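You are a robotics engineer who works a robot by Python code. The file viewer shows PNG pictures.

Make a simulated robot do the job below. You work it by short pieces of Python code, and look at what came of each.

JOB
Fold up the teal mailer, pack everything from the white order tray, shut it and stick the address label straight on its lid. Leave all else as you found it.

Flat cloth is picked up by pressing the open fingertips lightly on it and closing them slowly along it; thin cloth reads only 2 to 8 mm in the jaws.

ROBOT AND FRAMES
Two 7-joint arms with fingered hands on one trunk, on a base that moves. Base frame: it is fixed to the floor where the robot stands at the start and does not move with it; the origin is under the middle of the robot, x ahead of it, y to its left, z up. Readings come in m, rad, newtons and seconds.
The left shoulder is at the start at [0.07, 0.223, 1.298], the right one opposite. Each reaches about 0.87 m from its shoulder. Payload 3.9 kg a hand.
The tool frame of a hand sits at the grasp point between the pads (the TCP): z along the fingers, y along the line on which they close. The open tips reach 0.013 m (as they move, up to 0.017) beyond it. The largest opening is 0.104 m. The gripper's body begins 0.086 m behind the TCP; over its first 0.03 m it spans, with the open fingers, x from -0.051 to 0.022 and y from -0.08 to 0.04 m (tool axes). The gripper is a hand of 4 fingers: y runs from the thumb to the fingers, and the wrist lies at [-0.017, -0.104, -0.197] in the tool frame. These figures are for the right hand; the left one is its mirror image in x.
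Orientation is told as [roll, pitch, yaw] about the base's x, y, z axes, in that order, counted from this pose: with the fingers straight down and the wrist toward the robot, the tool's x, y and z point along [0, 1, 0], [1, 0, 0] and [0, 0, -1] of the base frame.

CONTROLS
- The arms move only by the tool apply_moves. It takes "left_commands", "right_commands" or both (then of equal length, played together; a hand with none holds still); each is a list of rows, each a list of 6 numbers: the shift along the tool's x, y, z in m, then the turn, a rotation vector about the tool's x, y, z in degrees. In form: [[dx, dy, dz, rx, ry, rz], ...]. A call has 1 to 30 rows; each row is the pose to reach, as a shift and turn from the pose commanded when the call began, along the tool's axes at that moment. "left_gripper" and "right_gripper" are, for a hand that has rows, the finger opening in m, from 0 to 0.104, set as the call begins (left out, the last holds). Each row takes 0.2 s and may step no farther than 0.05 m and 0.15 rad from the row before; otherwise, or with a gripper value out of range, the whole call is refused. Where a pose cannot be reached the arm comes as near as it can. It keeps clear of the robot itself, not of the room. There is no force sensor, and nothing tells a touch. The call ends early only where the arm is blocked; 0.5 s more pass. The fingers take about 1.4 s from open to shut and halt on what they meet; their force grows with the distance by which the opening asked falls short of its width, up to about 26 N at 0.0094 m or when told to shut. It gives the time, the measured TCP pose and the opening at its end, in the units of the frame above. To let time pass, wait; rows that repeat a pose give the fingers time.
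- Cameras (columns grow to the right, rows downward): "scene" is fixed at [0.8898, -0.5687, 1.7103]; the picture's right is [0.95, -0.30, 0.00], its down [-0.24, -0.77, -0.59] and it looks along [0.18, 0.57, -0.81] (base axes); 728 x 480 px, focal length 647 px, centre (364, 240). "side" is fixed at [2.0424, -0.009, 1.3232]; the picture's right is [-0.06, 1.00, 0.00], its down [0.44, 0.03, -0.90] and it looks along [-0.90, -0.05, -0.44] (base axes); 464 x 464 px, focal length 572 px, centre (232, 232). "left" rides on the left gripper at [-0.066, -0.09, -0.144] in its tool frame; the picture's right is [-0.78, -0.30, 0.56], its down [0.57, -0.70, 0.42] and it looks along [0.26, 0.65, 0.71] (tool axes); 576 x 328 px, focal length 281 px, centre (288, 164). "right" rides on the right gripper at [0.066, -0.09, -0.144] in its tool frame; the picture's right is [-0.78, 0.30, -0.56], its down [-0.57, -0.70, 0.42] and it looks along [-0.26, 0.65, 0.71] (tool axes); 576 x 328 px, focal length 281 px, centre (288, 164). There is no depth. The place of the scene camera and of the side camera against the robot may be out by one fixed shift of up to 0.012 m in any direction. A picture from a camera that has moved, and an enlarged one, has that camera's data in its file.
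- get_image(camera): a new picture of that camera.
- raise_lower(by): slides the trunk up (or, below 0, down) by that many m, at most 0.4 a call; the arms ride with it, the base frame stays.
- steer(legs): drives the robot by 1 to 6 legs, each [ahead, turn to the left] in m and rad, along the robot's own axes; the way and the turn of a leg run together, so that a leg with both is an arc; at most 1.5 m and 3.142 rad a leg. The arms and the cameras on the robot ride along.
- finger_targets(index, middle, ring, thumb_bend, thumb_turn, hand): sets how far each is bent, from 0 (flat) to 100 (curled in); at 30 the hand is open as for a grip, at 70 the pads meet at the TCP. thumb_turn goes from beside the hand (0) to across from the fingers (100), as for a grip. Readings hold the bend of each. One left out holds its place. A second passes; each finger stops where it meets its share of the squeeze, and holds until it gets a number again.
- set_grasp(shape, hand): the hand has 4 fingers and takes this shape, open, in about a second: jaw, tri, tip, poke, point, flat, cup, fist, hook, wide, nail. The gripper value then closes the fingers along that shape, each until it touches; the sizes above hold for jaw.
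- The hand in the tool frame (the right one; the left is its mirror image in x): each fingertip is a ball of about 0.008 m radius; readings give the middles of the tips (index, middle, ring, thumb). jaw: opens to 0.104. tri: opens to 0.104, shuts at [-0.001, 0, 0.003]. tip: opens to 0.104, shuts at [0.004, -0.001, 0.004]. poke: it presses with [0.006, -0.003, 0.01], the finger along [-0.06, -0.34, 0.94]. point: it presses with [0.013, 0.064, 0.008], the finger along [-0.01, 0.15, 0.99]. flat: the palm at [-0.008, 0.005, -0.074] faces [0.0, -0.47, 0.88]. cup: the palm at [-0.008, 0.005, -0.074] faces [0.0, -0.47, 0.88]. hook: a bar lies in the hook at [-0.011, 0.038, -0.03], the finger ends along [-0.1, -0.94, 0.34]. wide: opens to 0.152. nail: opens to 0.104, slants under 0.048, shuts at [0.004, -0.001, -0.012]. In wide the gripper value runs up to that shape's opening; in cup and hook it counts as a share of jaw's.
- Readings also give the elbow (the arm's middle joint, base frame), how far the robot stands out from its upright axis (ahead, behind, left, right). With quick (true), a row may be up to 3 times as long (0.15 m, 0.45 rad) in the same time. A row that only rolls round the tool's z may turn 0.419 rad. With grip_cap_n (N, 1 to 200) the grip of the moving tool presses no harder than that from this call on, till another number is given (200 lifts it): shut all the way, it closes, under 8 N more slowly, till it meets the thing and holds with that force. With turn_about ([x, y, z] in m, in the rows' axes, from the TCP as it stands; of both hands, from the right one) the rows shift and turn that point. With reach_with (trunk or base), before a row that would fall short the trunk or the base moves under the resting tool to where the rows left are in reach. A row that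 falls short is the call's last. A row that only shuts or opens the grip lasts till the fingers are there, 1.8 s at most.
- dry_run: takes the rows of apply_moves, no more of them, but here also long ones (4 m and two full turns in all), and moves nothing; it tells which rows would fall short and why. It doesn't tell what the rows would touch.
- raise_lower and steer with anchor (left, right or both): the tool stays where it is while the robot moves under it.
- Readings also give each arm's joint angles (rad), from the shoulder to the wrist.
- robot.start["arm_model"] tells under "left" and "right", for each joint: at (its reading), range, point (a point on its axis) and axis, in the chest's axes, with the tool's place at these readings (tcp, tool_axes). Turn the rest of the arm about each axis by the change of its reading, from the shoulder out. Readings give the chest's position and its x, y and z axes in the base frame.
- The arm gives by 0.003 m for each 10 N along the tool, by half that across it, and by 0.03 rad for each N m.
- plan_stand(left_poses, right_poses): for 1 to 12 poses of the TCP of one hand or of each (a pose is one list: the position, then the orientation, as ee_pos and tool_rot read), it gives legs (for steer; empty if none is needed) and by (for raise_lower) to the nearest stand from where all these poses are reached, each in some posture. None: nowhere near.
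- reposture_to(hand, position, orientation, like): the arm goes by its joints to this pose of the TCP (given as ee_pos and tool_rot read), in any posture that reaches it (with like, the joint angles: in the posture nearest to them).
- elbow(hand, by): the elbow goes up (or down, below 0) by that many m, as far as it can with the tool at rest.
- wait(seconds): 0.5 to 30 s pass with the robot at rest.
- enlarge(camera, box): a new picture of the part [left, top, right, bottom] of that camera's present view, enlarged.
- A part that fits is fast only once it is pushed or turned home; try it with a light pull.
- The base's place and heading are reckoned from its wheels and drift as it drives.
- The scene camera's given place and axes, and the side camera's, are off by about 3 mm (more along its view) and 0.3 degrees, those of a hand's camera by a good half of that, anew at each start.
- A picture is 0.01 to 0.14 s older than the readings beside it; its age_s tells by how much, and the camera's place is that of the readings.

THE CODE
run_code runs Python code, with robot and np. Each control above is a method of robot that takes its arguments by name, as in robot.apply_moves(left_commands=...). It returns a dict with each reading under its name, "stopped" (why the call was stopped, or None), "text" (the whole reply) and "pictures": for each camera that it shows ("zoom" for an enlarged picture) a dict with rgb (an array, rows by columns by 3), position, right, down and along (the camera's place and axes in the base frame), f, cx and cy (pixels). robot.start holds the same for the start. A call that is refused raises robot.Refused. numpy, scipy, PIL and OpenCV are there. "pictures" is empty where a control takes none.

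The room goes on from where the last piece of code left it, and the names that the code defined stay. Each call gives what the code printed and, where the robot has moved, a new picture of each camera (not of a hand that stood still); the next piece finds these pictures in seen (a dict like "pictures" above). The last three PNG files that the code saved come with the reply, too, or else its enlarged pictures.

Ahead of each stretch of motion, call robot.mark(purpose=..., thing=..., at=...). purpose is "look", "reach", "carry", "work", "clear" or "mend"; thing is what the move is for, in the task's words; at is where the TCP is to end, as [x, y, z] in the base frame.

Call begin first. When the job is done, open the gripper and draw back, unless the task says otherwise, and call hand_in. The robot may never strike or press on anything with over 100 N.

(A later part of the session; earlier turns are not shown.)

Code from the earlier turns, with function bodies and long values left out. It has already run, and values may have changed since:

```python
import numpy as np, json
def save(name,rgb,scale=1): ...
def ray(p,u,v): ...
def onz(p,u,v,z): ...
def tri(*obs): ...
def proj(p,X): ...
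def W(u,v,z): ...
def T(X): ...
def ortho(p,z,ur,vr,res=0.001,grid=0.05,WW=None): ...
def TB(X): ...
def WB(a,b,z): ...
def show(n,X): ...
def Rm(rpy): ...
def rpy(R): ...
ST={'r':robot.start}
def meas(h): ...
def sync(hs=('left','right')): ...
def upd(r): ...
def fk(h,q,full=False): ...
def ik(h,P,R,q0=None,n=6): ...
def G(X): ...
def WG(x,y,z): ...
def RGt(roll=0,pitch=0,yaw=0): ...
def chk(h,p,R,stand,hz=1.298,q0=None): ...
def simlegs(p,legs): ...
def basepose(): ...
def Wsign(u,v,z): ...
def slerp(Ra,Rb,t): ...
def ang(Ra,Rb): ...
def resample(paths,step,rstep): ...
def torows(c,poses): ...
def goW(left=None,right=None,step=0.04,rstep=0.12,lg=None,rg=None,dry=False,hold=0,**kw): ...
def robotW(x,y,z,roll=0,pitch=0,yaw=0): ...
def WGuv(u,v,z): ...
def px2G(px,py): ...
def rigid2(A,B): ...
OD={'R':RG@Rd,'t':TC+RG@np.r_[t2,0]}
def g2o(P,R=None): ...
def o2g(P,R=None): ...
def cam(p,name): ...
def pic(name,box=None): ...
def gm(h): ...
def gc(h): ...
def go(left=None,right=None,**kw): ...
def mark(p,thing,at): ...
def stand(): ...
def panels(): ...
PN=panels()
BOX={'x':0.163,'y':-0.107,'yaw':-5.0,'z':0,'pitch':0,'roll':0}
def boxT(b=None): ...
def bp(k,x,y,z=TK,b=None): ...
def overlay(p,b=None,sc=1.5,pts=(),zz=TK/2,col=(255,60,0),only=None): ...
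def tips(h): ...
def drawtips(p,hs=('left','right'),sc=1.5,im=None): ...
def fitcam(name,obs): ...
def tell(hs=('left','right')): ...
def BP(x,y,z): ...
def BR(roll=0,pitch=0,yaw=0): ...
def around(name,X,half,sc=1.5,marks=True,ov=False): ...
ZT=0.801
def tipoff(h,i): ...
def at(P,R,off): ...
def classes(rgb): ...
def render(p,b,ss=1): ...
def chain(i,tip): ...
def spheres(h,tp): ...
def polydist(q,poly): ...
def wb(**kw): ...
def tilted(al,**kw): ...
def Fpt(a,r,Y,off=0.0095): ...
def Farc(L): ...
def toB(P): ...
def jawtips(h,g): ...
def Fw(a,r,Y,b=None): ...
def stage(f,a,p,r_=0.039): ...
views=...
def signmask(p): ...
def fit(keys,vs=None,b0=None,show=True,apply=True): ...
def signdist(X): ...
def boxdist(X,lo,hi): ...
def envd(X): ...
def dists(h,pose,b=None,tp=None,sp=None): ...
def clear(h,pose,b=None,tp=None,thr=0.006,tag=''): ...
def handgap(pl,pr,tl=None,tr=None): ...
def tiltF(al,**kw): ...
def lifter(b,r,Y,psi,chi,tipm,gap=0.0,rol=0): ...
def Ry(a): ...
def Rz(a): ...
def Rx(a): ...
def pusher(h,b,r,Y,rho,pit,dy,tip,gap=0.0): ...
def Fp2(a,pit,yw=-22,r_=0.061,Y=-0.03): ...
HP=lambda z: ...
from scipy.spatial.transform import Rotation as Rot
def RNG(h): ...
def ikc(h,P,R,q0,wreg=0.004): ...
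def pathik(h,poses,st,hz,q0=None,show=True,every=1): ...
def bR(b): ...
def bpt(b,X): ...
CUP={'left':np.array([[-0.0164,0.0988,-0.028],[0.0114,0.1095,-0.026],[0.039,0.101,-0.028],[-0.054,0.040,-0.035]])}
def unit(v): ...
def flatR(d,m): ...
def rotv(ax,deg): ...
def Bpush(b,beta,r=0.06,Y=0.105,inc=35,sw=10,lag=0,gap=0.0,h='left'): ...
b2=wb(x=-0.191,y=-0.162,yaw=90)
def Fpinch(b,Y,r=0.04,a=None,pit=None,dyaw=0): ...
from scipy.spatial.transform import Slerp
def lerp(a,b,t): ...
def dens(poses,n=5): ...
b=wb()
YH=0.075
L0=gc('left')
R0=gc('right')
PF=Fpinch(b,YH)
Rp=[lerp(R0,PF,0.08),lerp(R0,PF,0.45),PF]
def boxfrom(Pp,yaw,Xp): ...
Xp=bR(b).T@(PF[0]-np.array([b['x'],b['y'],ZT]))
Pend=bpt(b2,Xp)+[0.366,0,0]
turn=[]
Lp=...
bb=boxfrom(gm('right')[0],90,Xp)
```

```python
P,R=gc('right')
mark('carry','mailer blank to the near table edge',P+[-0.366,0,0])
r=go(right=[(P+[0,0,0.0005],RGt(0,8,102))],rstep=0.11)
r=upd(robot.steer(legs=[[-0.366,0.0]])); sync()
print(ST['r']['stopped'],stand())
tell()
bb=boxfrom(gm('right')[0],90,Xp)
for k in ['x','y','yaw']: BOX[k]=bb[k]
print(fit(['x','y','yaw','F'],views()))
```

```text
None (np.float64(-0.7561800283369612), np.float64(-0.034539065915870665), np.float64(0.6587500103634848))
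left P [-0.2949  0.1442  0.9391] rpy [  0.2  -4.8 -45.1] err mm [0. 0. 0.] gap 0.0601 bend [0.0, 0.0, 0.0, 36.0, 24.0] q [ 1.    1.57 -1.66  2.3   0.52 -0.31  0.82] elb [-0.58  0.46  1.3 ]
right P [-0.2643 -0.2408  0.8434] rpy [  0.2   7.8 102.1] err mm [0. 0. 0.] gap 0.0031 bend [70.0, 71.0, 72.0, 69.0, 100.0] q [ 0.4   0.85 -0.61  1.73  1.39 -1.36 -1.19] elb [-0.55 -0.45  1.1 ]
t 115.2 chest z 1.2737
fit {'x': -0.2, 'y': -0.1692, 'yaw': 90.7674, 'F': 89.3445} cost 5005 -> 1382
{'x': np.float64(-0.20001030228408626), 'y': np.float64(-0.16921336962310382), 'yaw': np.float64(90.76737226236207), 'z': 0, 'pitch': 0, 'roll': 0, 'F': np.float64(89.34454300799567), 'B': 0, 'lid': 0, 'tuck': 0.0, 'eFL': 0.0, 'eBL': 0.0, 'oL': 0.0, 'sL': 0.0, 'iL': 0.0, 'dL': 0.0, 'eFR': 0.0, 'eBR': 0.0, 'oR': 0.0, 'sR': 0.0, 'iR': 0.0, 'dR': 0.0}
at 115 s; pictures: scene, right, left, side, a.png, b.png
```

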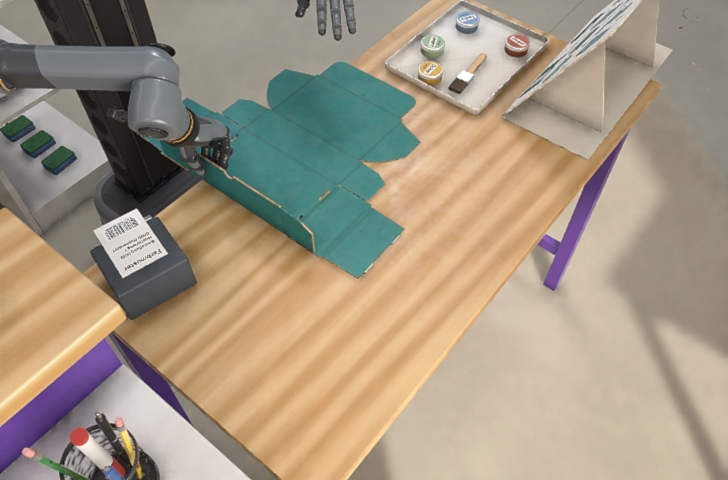

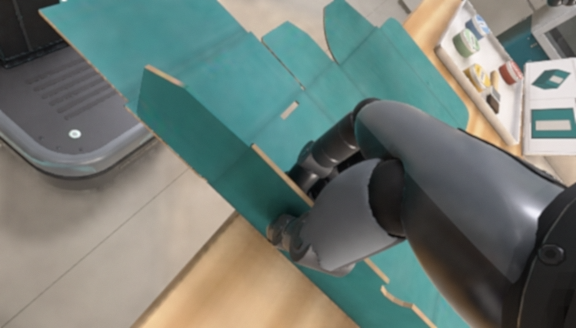

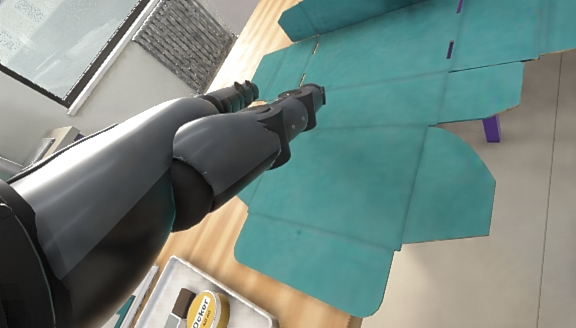

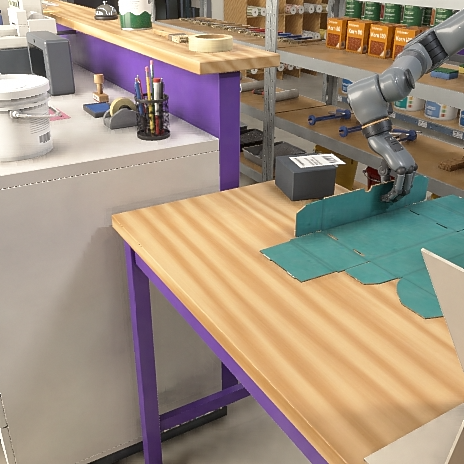

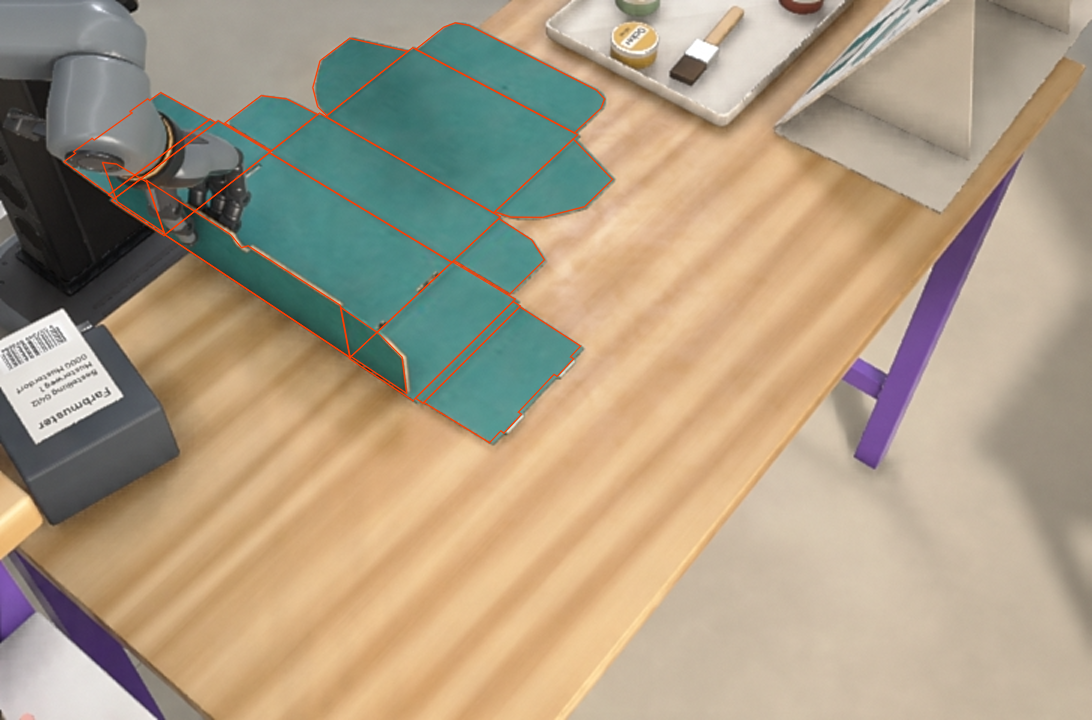

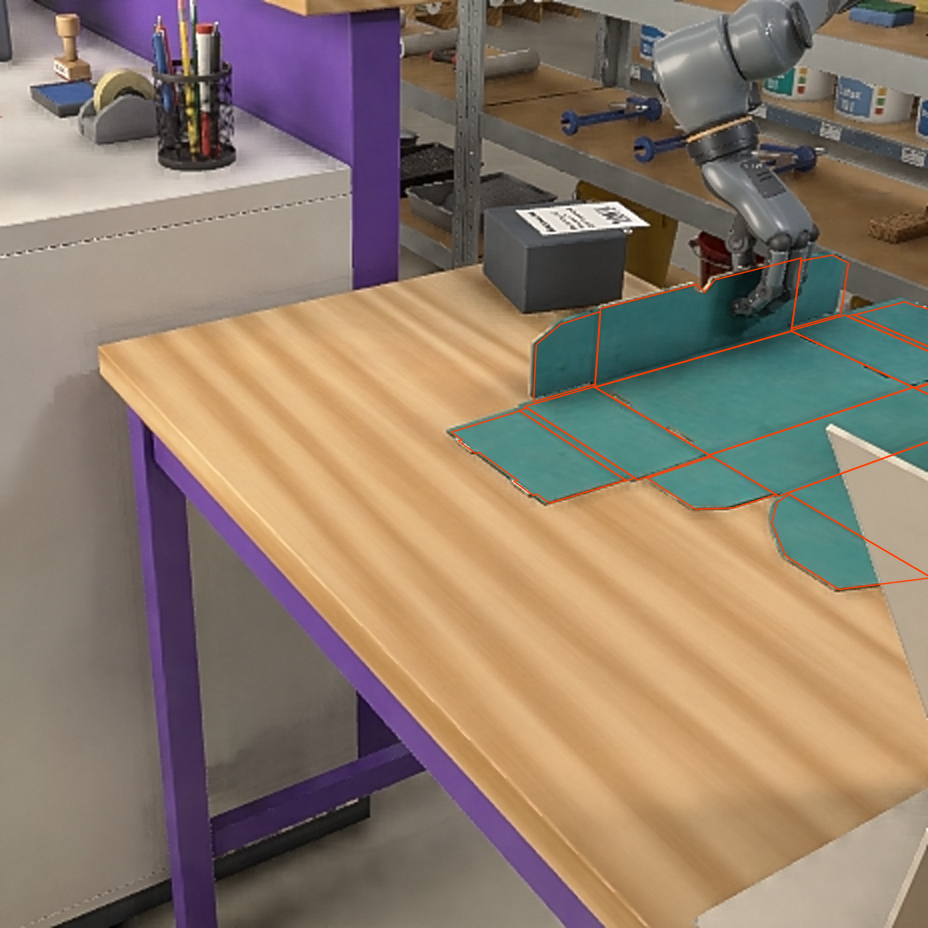

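```python
b=wb()
print(toB(gm('right')[0]), [np.round(toB(t),4) for t in tips('right')])
pl=pic('left'); pr=pic('right')
i1=overlay(pl,b,sc=1.5); i2=overlay(pr,b,sc=1.5)
save('a.png',np.vstack([np.array(i1),np.array(i2)]))
BPK=dict(inc=26,sw=5,lag=1)
def attip(tipP,R,h='left',i=1): return (np.array(tipP)-R@CUP[h][i],R)
P0=Bpush(b,0,**BPK); tip0=P0[0]+P0[1]@CUP['left'][1]
print(tip0)
LA=[attip([-0.33,0.03,0.97],Bpush(b,110,**BPK)[1]),attip([-0.385,-0.02,0.94],Bpush(b,55,**BPK)[1]),attip([-0.405,-0.03,0.90],Bpush(b,8,**BPK)[1])]
pth=dens([gc('left')]+LA,4)
o=pathik('left',pth,stand(),1.2737,every=2)
for l in pth: clear('left',l,b,tp=CUP['left'],thr=0.02,tag='L')
go(left=LA,dry=True,step=0.04,rstep=0.14)
pth2=dens([(LA[-1][0]-[0,0,0.12],LA[-1][1]),Bpush(b,0,gap=0.008,**BPK)],3)+[Bpush(b,be,**BPK) for be in range(0,171,10)]
o=pathik('left',pth2,stand(),1.1537,q0=o[-1][0],every=3)
```

```text
[-0.0707  0.0653  0.0424] [array([-0.0644,  0.0745,  0.0388]), array([-0.0635,  0.0558,  0.0374]), array([-0.0626,  0.0367,  0.044 ]), array([-0.0779,  0.0637,  0.0413])]
[-0.3068 -0.0383  0.7925]
l 0 [-0.295  0.144  0.939] e 0.0000 q [ 0.98  1.58 -1.64  2.31  0.5  -0.32  0.83] mg 0.21(4) elb [-0.58  0.46  1.3 ] wr [-0.37  0.24  1.13]
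l 2 [-0.366  0.069  0.959] e 0.0000 q [ 0.09  1.47 -0.92  2.39  0.14 -0.19  1.53] mg 0.12(4) elb [-0.65  0.47  1.22] wr [-0.44  0.23  1.09]
l 4 [-0.437 -0.007  0.979] e 0.0000 q [-0.57  0.9  -0.72  2.44 -0.11 -0.18  1.72] mg 0.07(4) elb [-0.81  0.39  1.11] wr [-0.55  0.17  1.04]
l 6 [-0.464 -0.021  0.976] e 0.0000 q [-0.59  0.78 -0.8   2.19  0.02  0.38  1.75] mg 0.32(4) elb [-0.83  0.36  1.09] wr [-0.58  0.17  0.95]
l 8 [-0.492 -0.034  0.974] e 0.0000 q [-0.48  0.62 -0.98  1.89  0.15  0.87  1.82] mg 0.62(4) elb [-0.81  0.33  1.05] wr [-0.61  0.12  0.86]
l 10 [-0.502 -0.025  0.953] e 0.0000 q [-0.34  0.43 -1.11  1.55  0.27  1.32  1.96] mg 0.69(6) elb [-0.78  0.28  1.01] wr [-0.62  0.07  0.79]
l 12 [-0.512 -0.016  0.933] e 0.0000 q [-0.24  0.2  -1.2   1.22  0.4   1.72  2.16] mg 0.29(6) elb [-0.75  0.22  0.99] wr [-0.62  0.01  0.74]
L left 
L left 
L left 
L left 
L left 
L left 
L left 
L left 
L left 
L left 
L left 
L left 
L left 
DRY 24 every row is in reach
left fingertips at the last pose, as now bent (base frame): [[0.988, 0.525, 0.904], [0.969, 0.503, 0.906], [0.943, 0.494, 0.895], [0.988, 0.595, 0.906]]
l 0 [-0.512 -0.016  0.813] e 0.0000 q [-0.23  0.21 -1.21  1.22  0.41  1.72  2.15] mg 0.29(6) elb [-0.75  0.22  0.87] wr [-0.62  0.01  0.62]
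l 3 [-0.414 -0.019  0.815] e 0.0000 q [-0.02  0.06 -1.14  1.04  0.59  1.73  2.3 ] mg 0.27(6) elb [-0.68  0.18  0.86] wr [-0.53 -0.02  0.62]
l 6 [-0.414 -0.031  0.849] e 0.0000 q [-0.11  0.31 -1.12  1.42  0.48  1.38  2.06] mg 0.63(6) elb [-0.71  0.25  0.87] wr [-0.53  0.03  0.67]
l 9 [-0.414 -0.064  0.877] e 0.0000 q [-0.23  0.54 -1.03  1.85  0.37  0.8   1.78] mg 0.66(4) elb [-0.74  0.31  0.9 ] wr [-0.53  0.08  0.75]
l 12 [-0.413 -0.106  0.885] e 0.0000 q [-0.39  0.53 -0.91  2.17  0.18  0.13  1.57] mg 0.35(4) elb [-0.79  0.31  0.91] wr [-0.53  0.08  0.85]
l 15 [-0.412 -0.146  0.871] e 0.0000 q [-0.38  0.36 -0.98  2.28 -0.21 -0.54  1.51] mg 0.24(4) elb [-0.79  0.26  0.89] wr [-0.53  0.03  0.93]
l 18 [-0.412 -0.174  0.839] e 0.0000 q [-0.18  0.15 -1.15  2.16 -0.48 -1.15  1.42] mg 0.36(4) elb [-0.73  0.2   0.87] wr [-0.53 -0.05  0.98]
l 21 [-0.412 -0.182  0.797] e 0.0000 q [ 0.01 -0.07 -1.25  1.84 -0.63 -1.59  1.29] mg 0.33(2) elb [-0.67  0.14  0.87] wr [-0.52 -0.15  0.99]
at 115 s; pictures: scene, side, a.png
```

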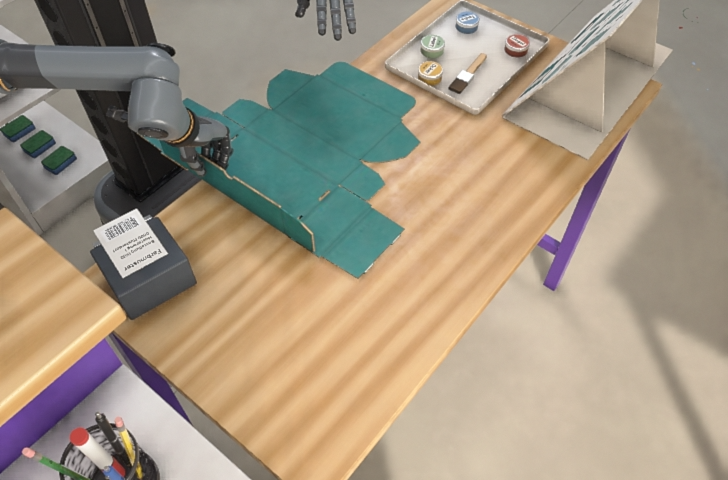

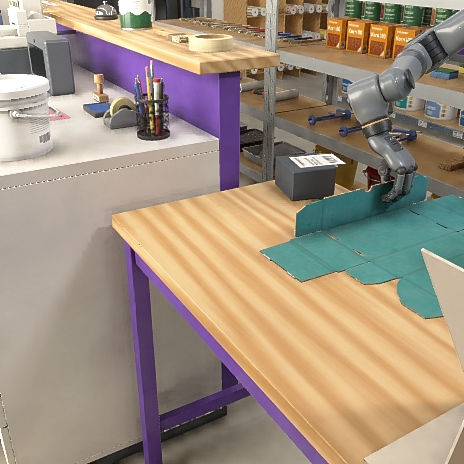

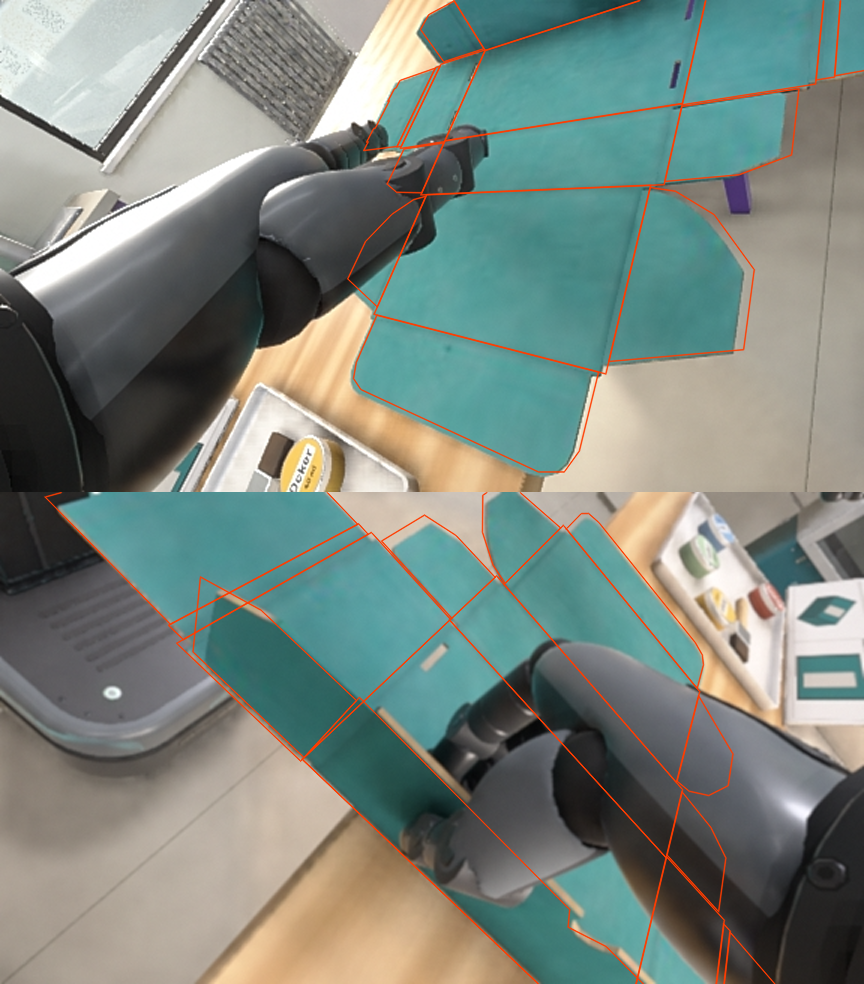

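```python
vs=views(['left','right'])
print(len(vs),[type(v) for v in vs], [list(v.keys()) if isinstance(v,dict) else len(v) for v in vs])
bF=fit(['x','y','yaw','F'],vs[:2],show=False,apply=False)
bH=fit(['x','y','yaw','F'],vs[2:],show=True,apply=False)
bL=fit(['x','y','yaw'],vs[2:3],show=False,apply=False)
bRr=fit(['x','y','yaw','F'],vs[3:],show=False,apply=False)
print(OD)
```

```text
4 [<class 'dict'>, <class 'dict'>, <class 'dict'>, <class 'dict'>] [['position', 'right', 'down', 'along', 'f', 'cx', 'cy', 'age_s', 'rgb'], ['position', 'right', 'down', 'along', 'f', 'cx', 'cy', 'age_s', 'rgb'], ['position', 'right', 'down', 'along', 'f', 'cx', 'cy', 'age_s', 'rgb'], ['position', 'right', 'down', 'along', 'f', 'cx', 'cy', 'age_s', 'rgb']]
fit {'x': -0.2, 'y': -0.1692, 'yaw': 90.7674, 'F': 89.2379} cost 1384 -> 1383
fit {'x': -0.194, 'y': -0.1665, 'yaw': 91.0314, 'F': 87.8495} cost 6800 -> 4396
fit {'x': -0.1942, 'y': -0.1668, 'yaw': 91.028} cost 2072 -> 655
fit {'x': -0.1941, 'y': -0.1665, 'yaw': 90.9974, 'F': 94.2828} cost 4727 -> 3698
{'R': array([[ 0.599 ,  0.8007,  0.    ],
       [-0.8007,  0.599 ,  0.    ],
       [ 0.    ,  0.    ,  1.    ]]), 't': array([1.2375, 0.1941, 0.    ])}
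at 115 s; pictures: a.png, b.png
```

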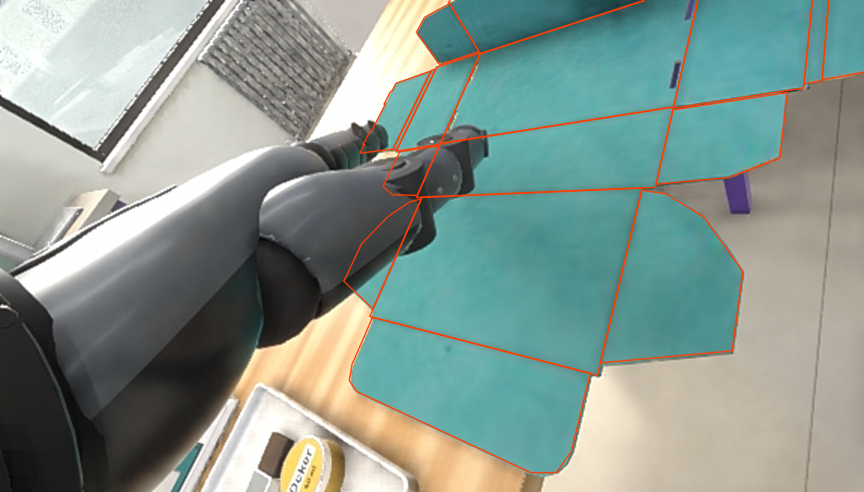

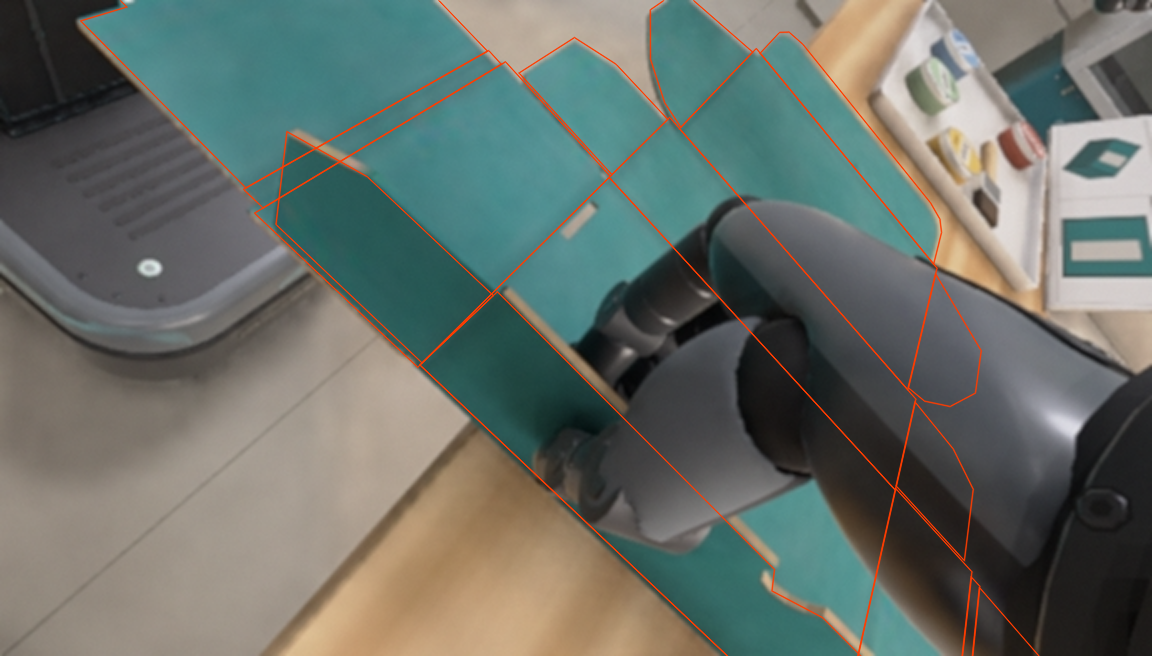

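```python
print(g2o(np.array([0.1,0.2,0.3])), OD['R']@np.array([0.1,0.2,0.3])+OD['t'])
def recal(bF,bH,useyaw=True):
    d=(bF['yaw']-bH['yaw']) if useyaw else 0.0
    Rd=Rot.from_euler('z',d,degrees=True).as_matrix()
    cF=np.array([bF['x'],bF['y'],0]); cH=np.array([bH['x'],bH['y'],0])
    R0_,t0=OD['R'].copy(),OD['t'].copy()
    OD['R']=R0_@Rd.T; OD['t']=R0_@(cH-Rd.T@cF)+t0
recal(bF,wb(x=-0.1942,y=-0.1666,yaw=91.0))
vs=views(['left','right'])
fit(['x','y','yaw'],vs[:2],show=False,apply=False); fit(['x','y','yaw'],vs[2:3],show=False,apply=False)
print(stand()); BOX['F']=93
b=wb()
print([np.round(toB(t),4) for t in tips('right')])
LA=[attip([-0.33,0.03,0.97],Bpush(b,110,**BPK)[1]),attip([-0.385,-0.02,0.94],Bpush(b,55,**BPK)[1]),attip([-0.412,-0.03,0.90],Bpush(b,8,**BPK)[1])]
mark('reach','back wall of the mailer, from below',Bpush(b,0,**BPK)[0])
r=go(left=LA,step=0.045,rstep=0.14)
r=upd(robot.raise_lower(by=-0.12,anchor='right')); sync()
print(ST['r']['stopped']); tell()
```

```text
[1.4576 0.2338 0.3   ] [1.4576 0.2338 0.3   ]
fit {'x': -0.2, 'y': -0.1692, 'yaw': 90.7674} cost 1362 -> 1362
fit {'x': -0.2002, 'y': -0.1695, 'yaw': 90.7429} cost 709 -> 673
(np.float64(-0.7614485971198979), np.float64(-0.03487181103109814), np.float64(0.4261209674078807))
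[array([-0.0666,  0.0806,  0.0388]), array([-0.0658,  0.0619,  0.0374]), array([-0.065 ,  0.0428,  0.044 ]), array([-0.0801,  0.0699,  0.0413])]
None
left P [-0.5217 -0.0167  0.8131] rpy [-171.     2.8   -4. ] err mm [0. 0. 0.] gap 0.0601 bend [0.0, 0.0, 0.0, 36.0, 24.0] q [-0.27  0.19 -1.17  1.22  0.37  1.71  2.18] elb [-0.76  0.21  0.87]
right P [-0.2724 -0.243   0.8446] rpy [  0.2   7.7 101.8] err mm [0. 0. 0.] gap 0.0032 bend [70.0, 71.0, 72.0, 69.0, 100.0] q [ 0.47  0.96 -0.46  1.93  1.55 -1.53 -1.02] elb [-0.55 -0.48  1.02]
t 122.7 chest z 1.1542
at 123 s; pictures: scene, left, side, 217_zoom.png, 218_zoom.png
```

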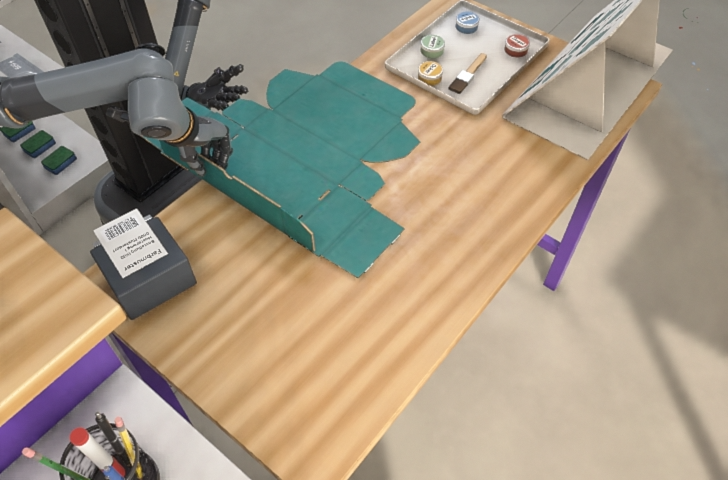

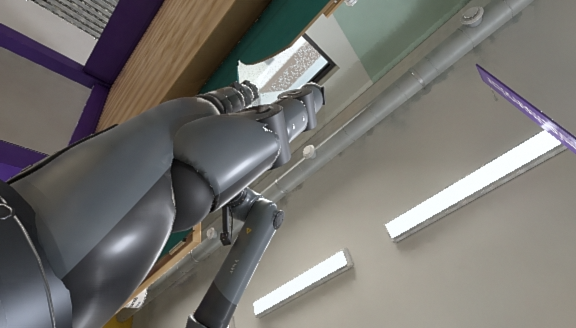

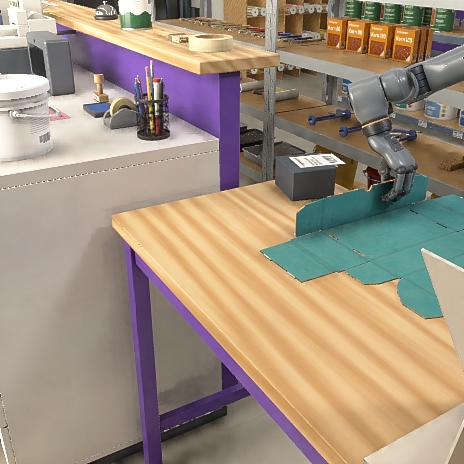

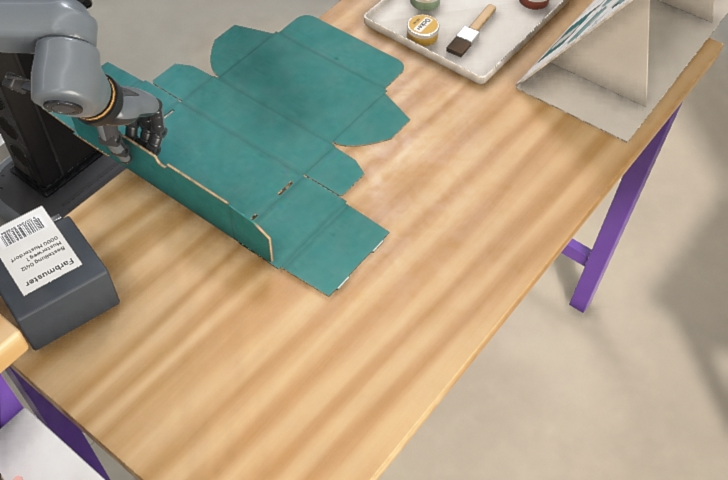

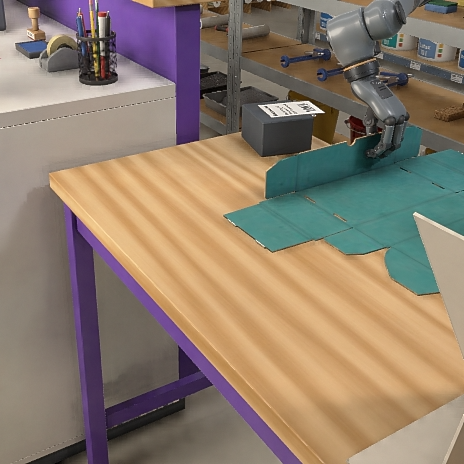

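```python
fit(['x','y','yaw'],views(),show=False)
b=wb()
def bposeR(b,roll=0,pit=0,yaw=0): return RGt(roll,pit,b['yaw']+yaw)
tp=jawtips('right',0.05)
RHd=bposeR(b,0,8,0)
H1=(bpt(b,[-0.088,0.062,0.027])-RHd@tp[3],RHd)
print(toB(H1[0]))
bb=dict(b); bb['F']=86
clear('right',H1,bb,tp=tp,thr=0.012,tag='H1')
Lu=Bpush(b,0,gap=0.005,**BPK)
mid=lerp(gc('left'),Lu,0.5); mid=(mid[0]-[0,0,0.004],mid[1])
for l in dens([gc('left'),mid,Lu],3): clear('left',l,b,tp=CUP['left'],thr=0.006,tag='L')
R0=gc('right')
r=go(left=[mid,Lu],right=[lerp(R0,H1,0.2),H1],rg=0.05,step=0.02,hold=1)
tell()
print([np.round(toB(t),4) for t in tips('right')]); print([np.round(toB(t),4) for t in tips('left')])
print(np.round([tipoff('right',i) for i in range(4)],4))
```

```text
fit {'x': -0.2, 'y': -0.1692, 'yaw': 90.7537} cost 1504 -> 1495
[-0.0545  0.062   0.0244]
H1 right base/idx3:11 base/idxT:5 base/mid3:9 base/midT:5 base/ringT:9 F/th1:3 F/th2:5 F/th3:6 F/thT:4 table/idxT:8 table/midT:8 table/ringT:12
L left 
L left 
L left 
L left 
L left 
L left 
L left B/midT:5
left P [-0.4133 -0.0168  0.8169] rpy [-179.1    1.8   -3.9] err mm [ 0.9  2.6 -0.7] gap 0.0601 bend [0.0, 0.0, 0.0, 36.0, 24.0] q [-0.03  0.04 -1.08  1.03  0.54  1.71  2.34] elb [-0.69  0.17  0.86]
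right P [-0.2602 -0.225   0.8248] rpy [ 0.2  8.  91.1] err mm [ 1.1 -0.5 -0.6] gap 0.0496 bend [51.0, 51.0, 51.0, 51.0, 100.0] q [ 0.46  0.92 -0.5   1.92  1.43 -1.43 -0.84] elb [-0.55 -0.47  1.  ]
t 124.6 chest z 1.1542
[array([-0.0226,  0.0706,  0.0156]), array([-0.0233,  0.0502,  0.0157]), array([-0.0217,  0.0284,  0.0194]), array([-0.0896,  0.0599,  0.0256])]
[array([ 0.164 ,  0.1123, -0.0149]), array([ 0.1362,  0.1057, -0.0085]), array([ 0.1084,  0.1145, -0.0156]), array([ 0.2064,  0.1678, -0.0198])]
[[ 0.0095  0.0333  0.0036]
 [-0.0109  0.0325  0.0036]
 [-0.0327  0.0335 -0.0003]
 [-0.0008 -0.0345  0.003 ]]
at 125 s; pictures: scene, right, left, side, 224_zoom.png, 225_zoom.png
```

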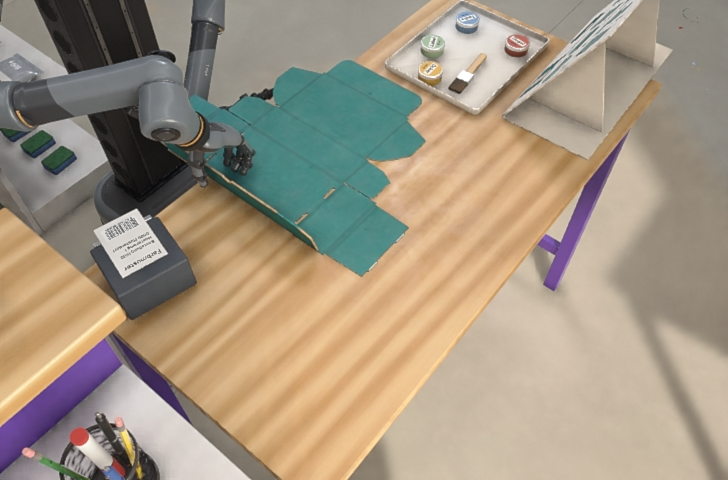

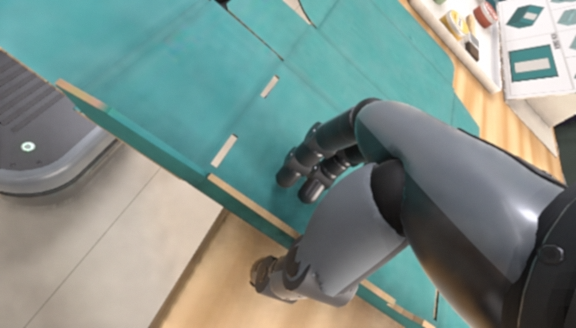

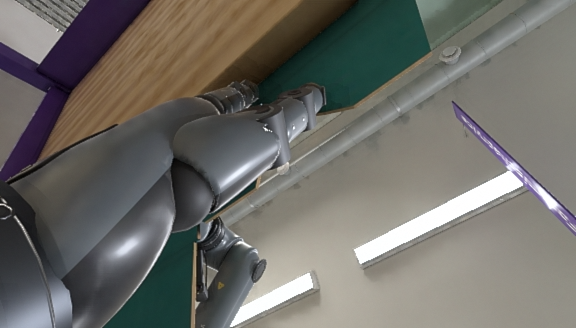

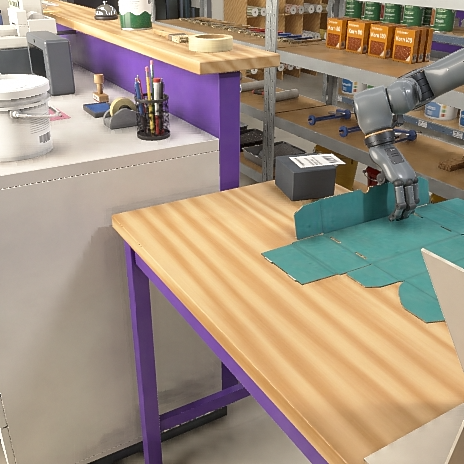

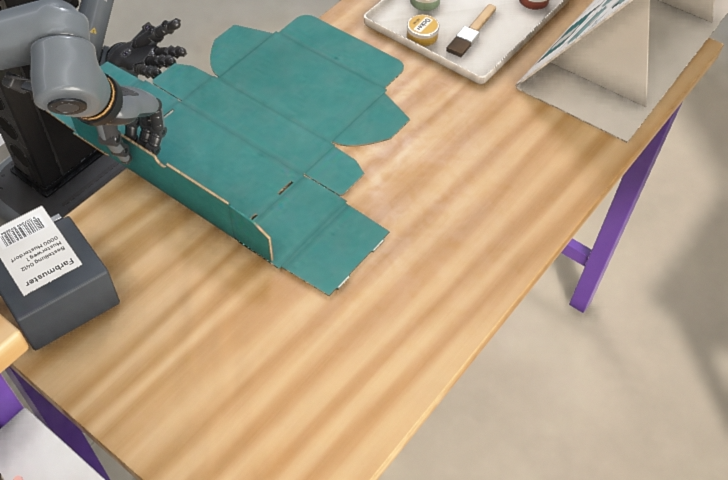

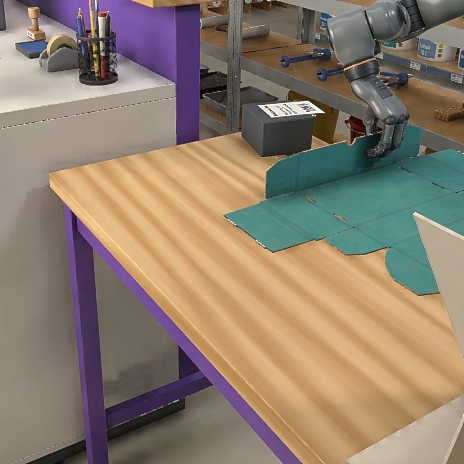

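```python
vs=views(['right'])
fit(['x','y','yaw','F'],vs[:2],show=False)
fit(['x','y','yaw','F'],vs[2:],show=False,apply=False)
b=wb()
save('a.png',np.array(overlay(vs[2],b,sc=1.8)))
save('b.png',np.array(overlay(vs[0],b,sc=1.3)))
print([np.round(toB(t),4) for t in tips('right')]); print([np.round(toB(t),4) for t in tips('left')])
clear('right',gm('right'),b,thr=0.012,tag='H1');
```

```text
fit {'x': -0.196, 'y': -0.1582, 'yaw': 90.1116, 'F': 77.9463} cost 4983 -> 1299
fit {'x': -0.2106, 'y': -0.158, 'yaw': 89.8015, 'F': 82.0869} cost 4111 -> 3793
[array([-0.0344,  0.0743,  0.0156]), array([-0.0349,  0.0539,  0.0157]), array([-0.033 ,  0.0321,  0.0194]), array([-0.1013,  0.0629,  0.0256])]
[array([ 0.1518,  0.1181, -0.0149]), array([ 0.124 ,  0.1112, -0.0085]), array([ 0.0962,  0.1197, -0.0156]), array([ 0.1935,  0.1741, -0.0198])]
H1 right base/idx3:11 base/idxT:5 base/mid3:9 base/midT:5 base/ringT:8 F/th1:4 F/th2:6 table/idxT:8 table/midT:8 table/ringT:11
at 125 s; pictures: a.png, b.png
```

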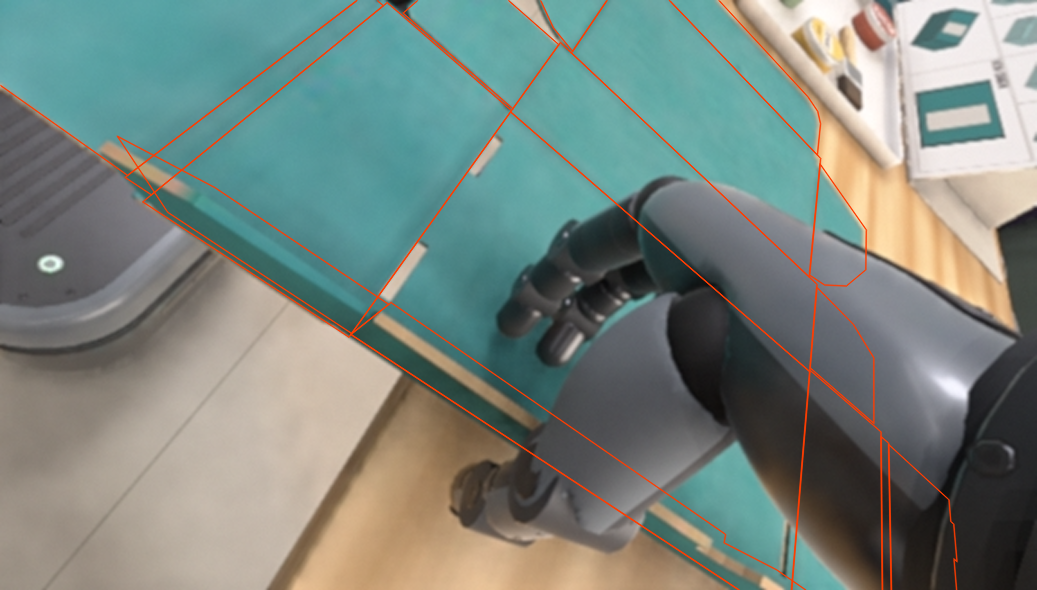

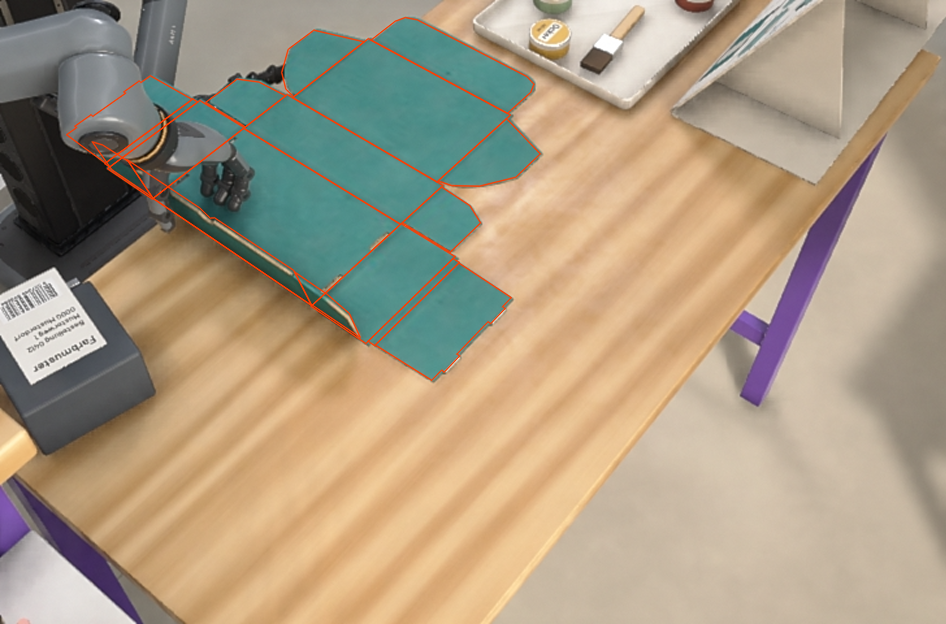

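```python
b=wb()
tp=np.array([tipoff('right',i) for i in range(4)])
RHd=bposeR(b,0,2.5,0)
H2=(bpt(b,[-0.027,0.052,0.0065])-RHd@tp[1],RHd)
print(toB(H2[0]),[np.round(toB(H2[0]+RHd@t),4) for t in tp])
clear('right',H2,b,tp=tp,thr=0.012,tag='H2')
mark('work','back wall of the mailer: fold up',Bpush(b,110,**BPK)[0])
R0=gc('right')
r=go(left=[Bpush(b,0,gap=0.003,**BPK)],right=[H2],step=0.006)
tell(['right']); print([np.round(toB(t),4) for t in tips('right')])
r=go(left=[Bpush(b,be,**BPK) for be in range(5,61,5)],rstep=0.11)
tell(); print([np.round(toB(t),4) for t in tips('right')]); print([np.round(toB(t),4) for t in tips('left')])
BOX['B']=60
vs=views()
fit(['x','y','yaw','F','B','lid'],vs,show=True)
```

```text
[-0.0593  0.0629  0.0115] [array([-0.0262,  0.0724,  0.0065]), array([-0.027 ,  0.052 ,  0.0065]), array([-0.0258,  0.0302,  0.0104]), array([-0.0939,  0.0621,  0.01  ])]
H2 right base/idx2:9 base/idx3:2 base/idxT:-5 base/mid2:5 base/mid3:0 base/midT:-5 base/ring2:10 base/ring3:5 base/ringT:-1 F/th1:-2 F/th2:5 F/th3:11 F/thT:10 table/idx2:12 table/idx3:5 table/idxT:-2 table/mid2:8 table/mid3:3 table/midT:-2 table/ring3:8 table/ringT:2 table/th3:11 table/thT:2
right P [-0.2589 -0.2181  0.8167] rpy [-0.2  2.1 90.5] err mm [-0.1 -0.5  4.2] gap 0.0483 bend [52.0, 51.0, 51.0, 50.0, 100.0] q [ 0.42  0.89 -0.46  1.89  1.48 -1.38 -0.9 ] elb [-0.56 -0.47  0.99]
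t 126.4 chest z 1.1542
[array([-0.0296,  0.0737,  0.0103]), array([-0.0273,  0.0523,  0.0109]), array([-0.0261,  0.0305,  0.0149]), array([-0.0943,  0.062 ,  0.014 ])]
left P [-0.4086 -0.059   0.8828] rpy [-119.1    5.6    0.3] err mm [-0.3  4.6  0.7] gap 0.0601 bend [0.0, 0.0, 0.0, 78.0, 24.0] q [-0.31  0.56 -0.91  1.94  0.21  0.59  1.84] elb [-0.77  0.32  0.9 ]
right P [-0.2576 -0.2161  0.8204] rpy [-0.4  1.4 90.5] err mm [1.2 1.6 7.9] gap 0.0508 bend [51.0, 50.0, 51.0, 50.0, 100.0] q [ 0.42  0.89 -0.46  1.89  1.49 -1.38 -0.91] elb [-0.56 -0.47  0.99]
t 128.9 chest z 1.154
[array([-0.0256,  0.0718,  0.0148]), array([-0.0235,  0.0514,  0.0151]), array([-0.024 ,  0.0293,  0.0191]), array([-0.0918,  0.0616,  0.0179])]
[array([0.1332, 0.1129, 0.0726]), array([0.1173, 0.1041, 0.0489]), array([0.105 , 0.1165, 0.0244]), array([0.1568, 0.1696, 0.1077])]
fit {'x': -0.1983, 'y': -0.1496, 'yaw': 88.851, 'F': 70.9828, 'B': 55.2478, 'lid': -0.9083} cost 5262 -> 2851
at 129 s; pictures: scene, right, left, side, a.png, b.png
```

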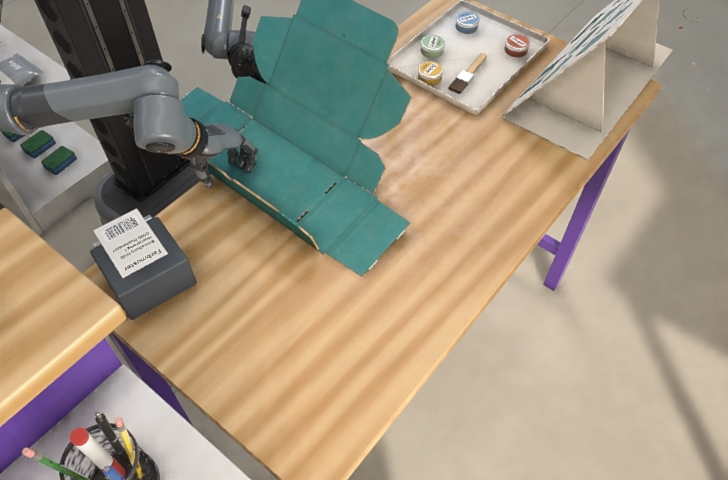

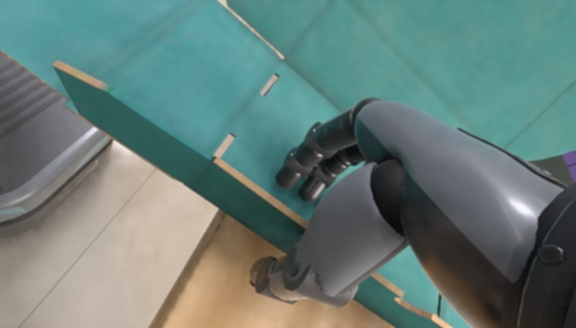

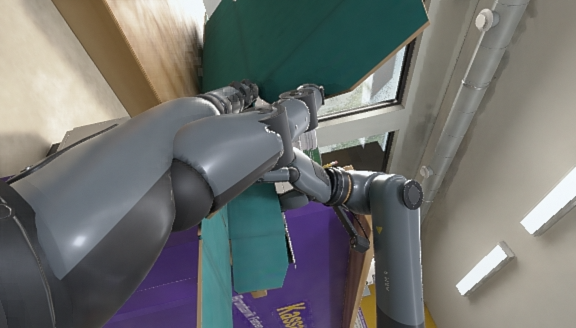

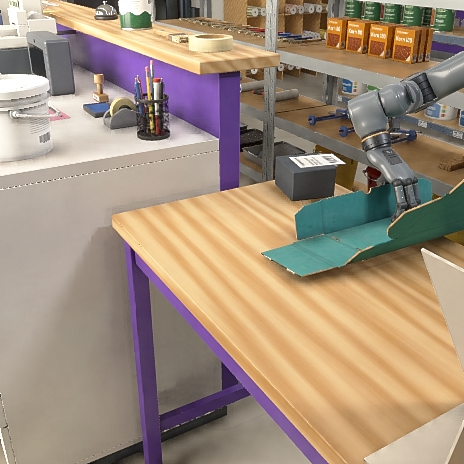

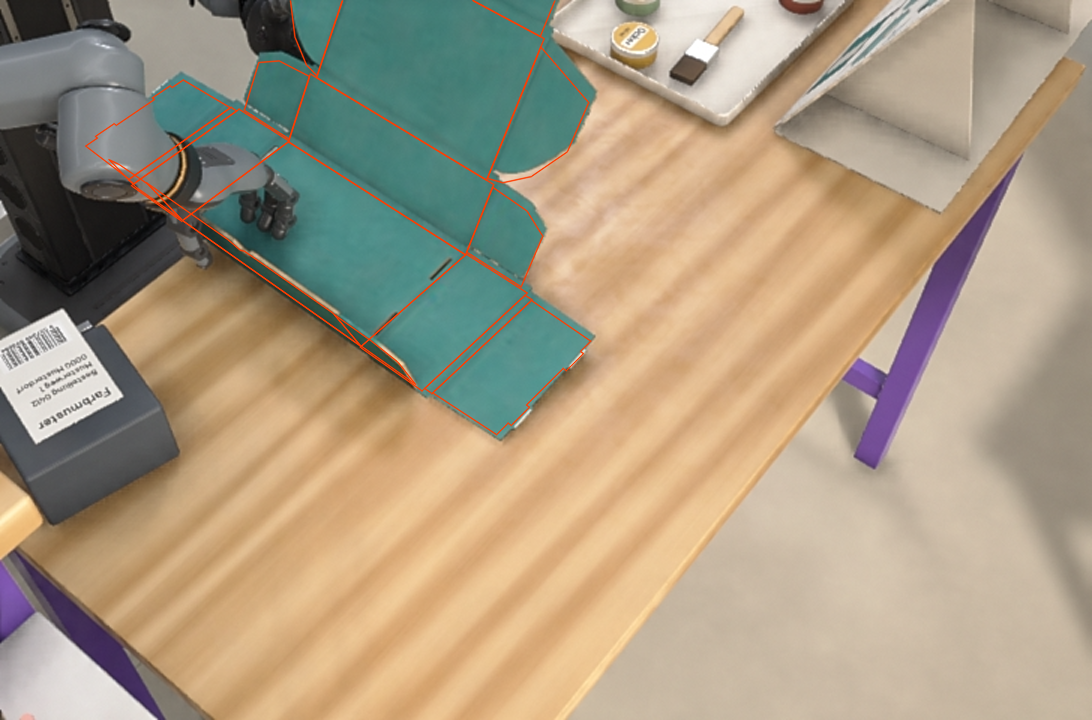

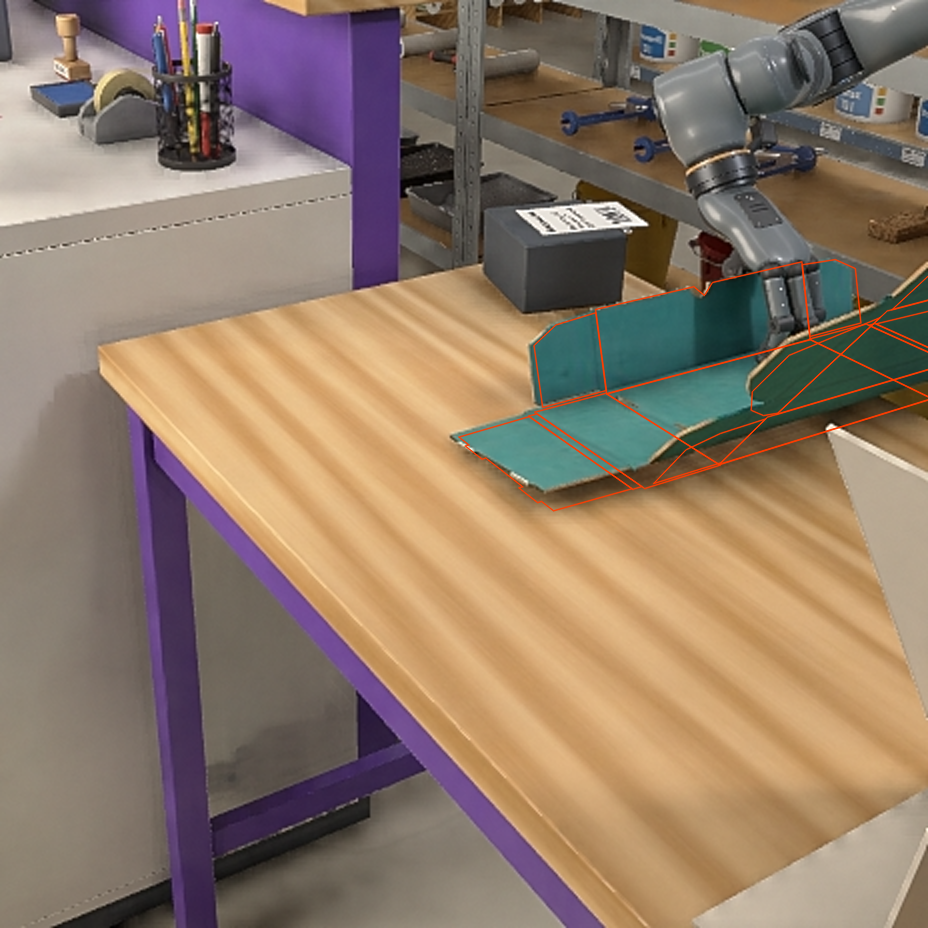

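```python
t=tiltF(6); print({k:round(float(t[k]),4) for k in ['x','y','z','pitch','roll','yaw']})
for k in ['z','pitch']: BOX[k]=t[k]
BOX['x'],BOX['y'],BOX['yaw'],BOX['F'],BOX['B']=-0.196,-0.157,90,78,50
vs=views(['right'])
fit(['x','y','yaw','z','pitch','roll','F','B','lid'],vs,show=False)
b=wb()
save('a.png',np.array(overlay(vs[2],b,sc=1.6)))
save('b.png',np.array(overlay(vs[1],b,sc=1.6)))
print(np.round([tipoff('left',i) for i in range(4)],4))
clear('right',gm('right'),b,thr=0.012,tag='H');clear('left',gm('left'),b,thr=0.012,tag='P');
```

```text
{'x': -0.1987, 'y': -0.1496, 'z': 0.0076, 'pitch': -6.0, 'roll': 0.0, 'yaw': 88.851}
fit {'x': -0.1961, 'y': -0.1505, 'yaw': 89.0276, 'z': 0.0053, 'pitch': -5.2786, 'roll': 0.0176, 'F': 76.6276, 'B': 48.7641, 'lid': -2.0627} cost 7865 -> 3866
[[-0.0168  0.1    -0.0289]
 [ 0.0109  0.1111 -0.026 ]
 [ 0.0392  0.1011 -0.0278]
 [-0.054   0.0402 -0.0353]]
H right base/idx3:8 base/idxT:2 base/mid2:11 base/mid3:6 base/midT:2 base/ring3:11 base/ringT:6 F/th1:1 F/th2:4 F/th3:12 F/thT:12 table/idxT:7 table/midT:7 table/ringT:11 table/thT:10
P left B/idx2:10 B/idx3:3 B/idxT:-2 B/mid2:10 B/mid3:4 B/midT:-1 B/ring3:7 B/ringT:3 lid/idx3:5 lid/idxT:-2 eBL/idx2:10 eBL/idx3:5 eBL/idxT:2 eBL/mid2:10 eBL/mid3:8 eBL/midT:9 eBL/ring2:10 eBL/ring3:7 eBL/ringT:3 dL/idx2:8 dL/idx3:3 dL/idxT:-3 dL/th3:7 dL/thT:-4
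at 129 s; pictures: a.png, b.png
```

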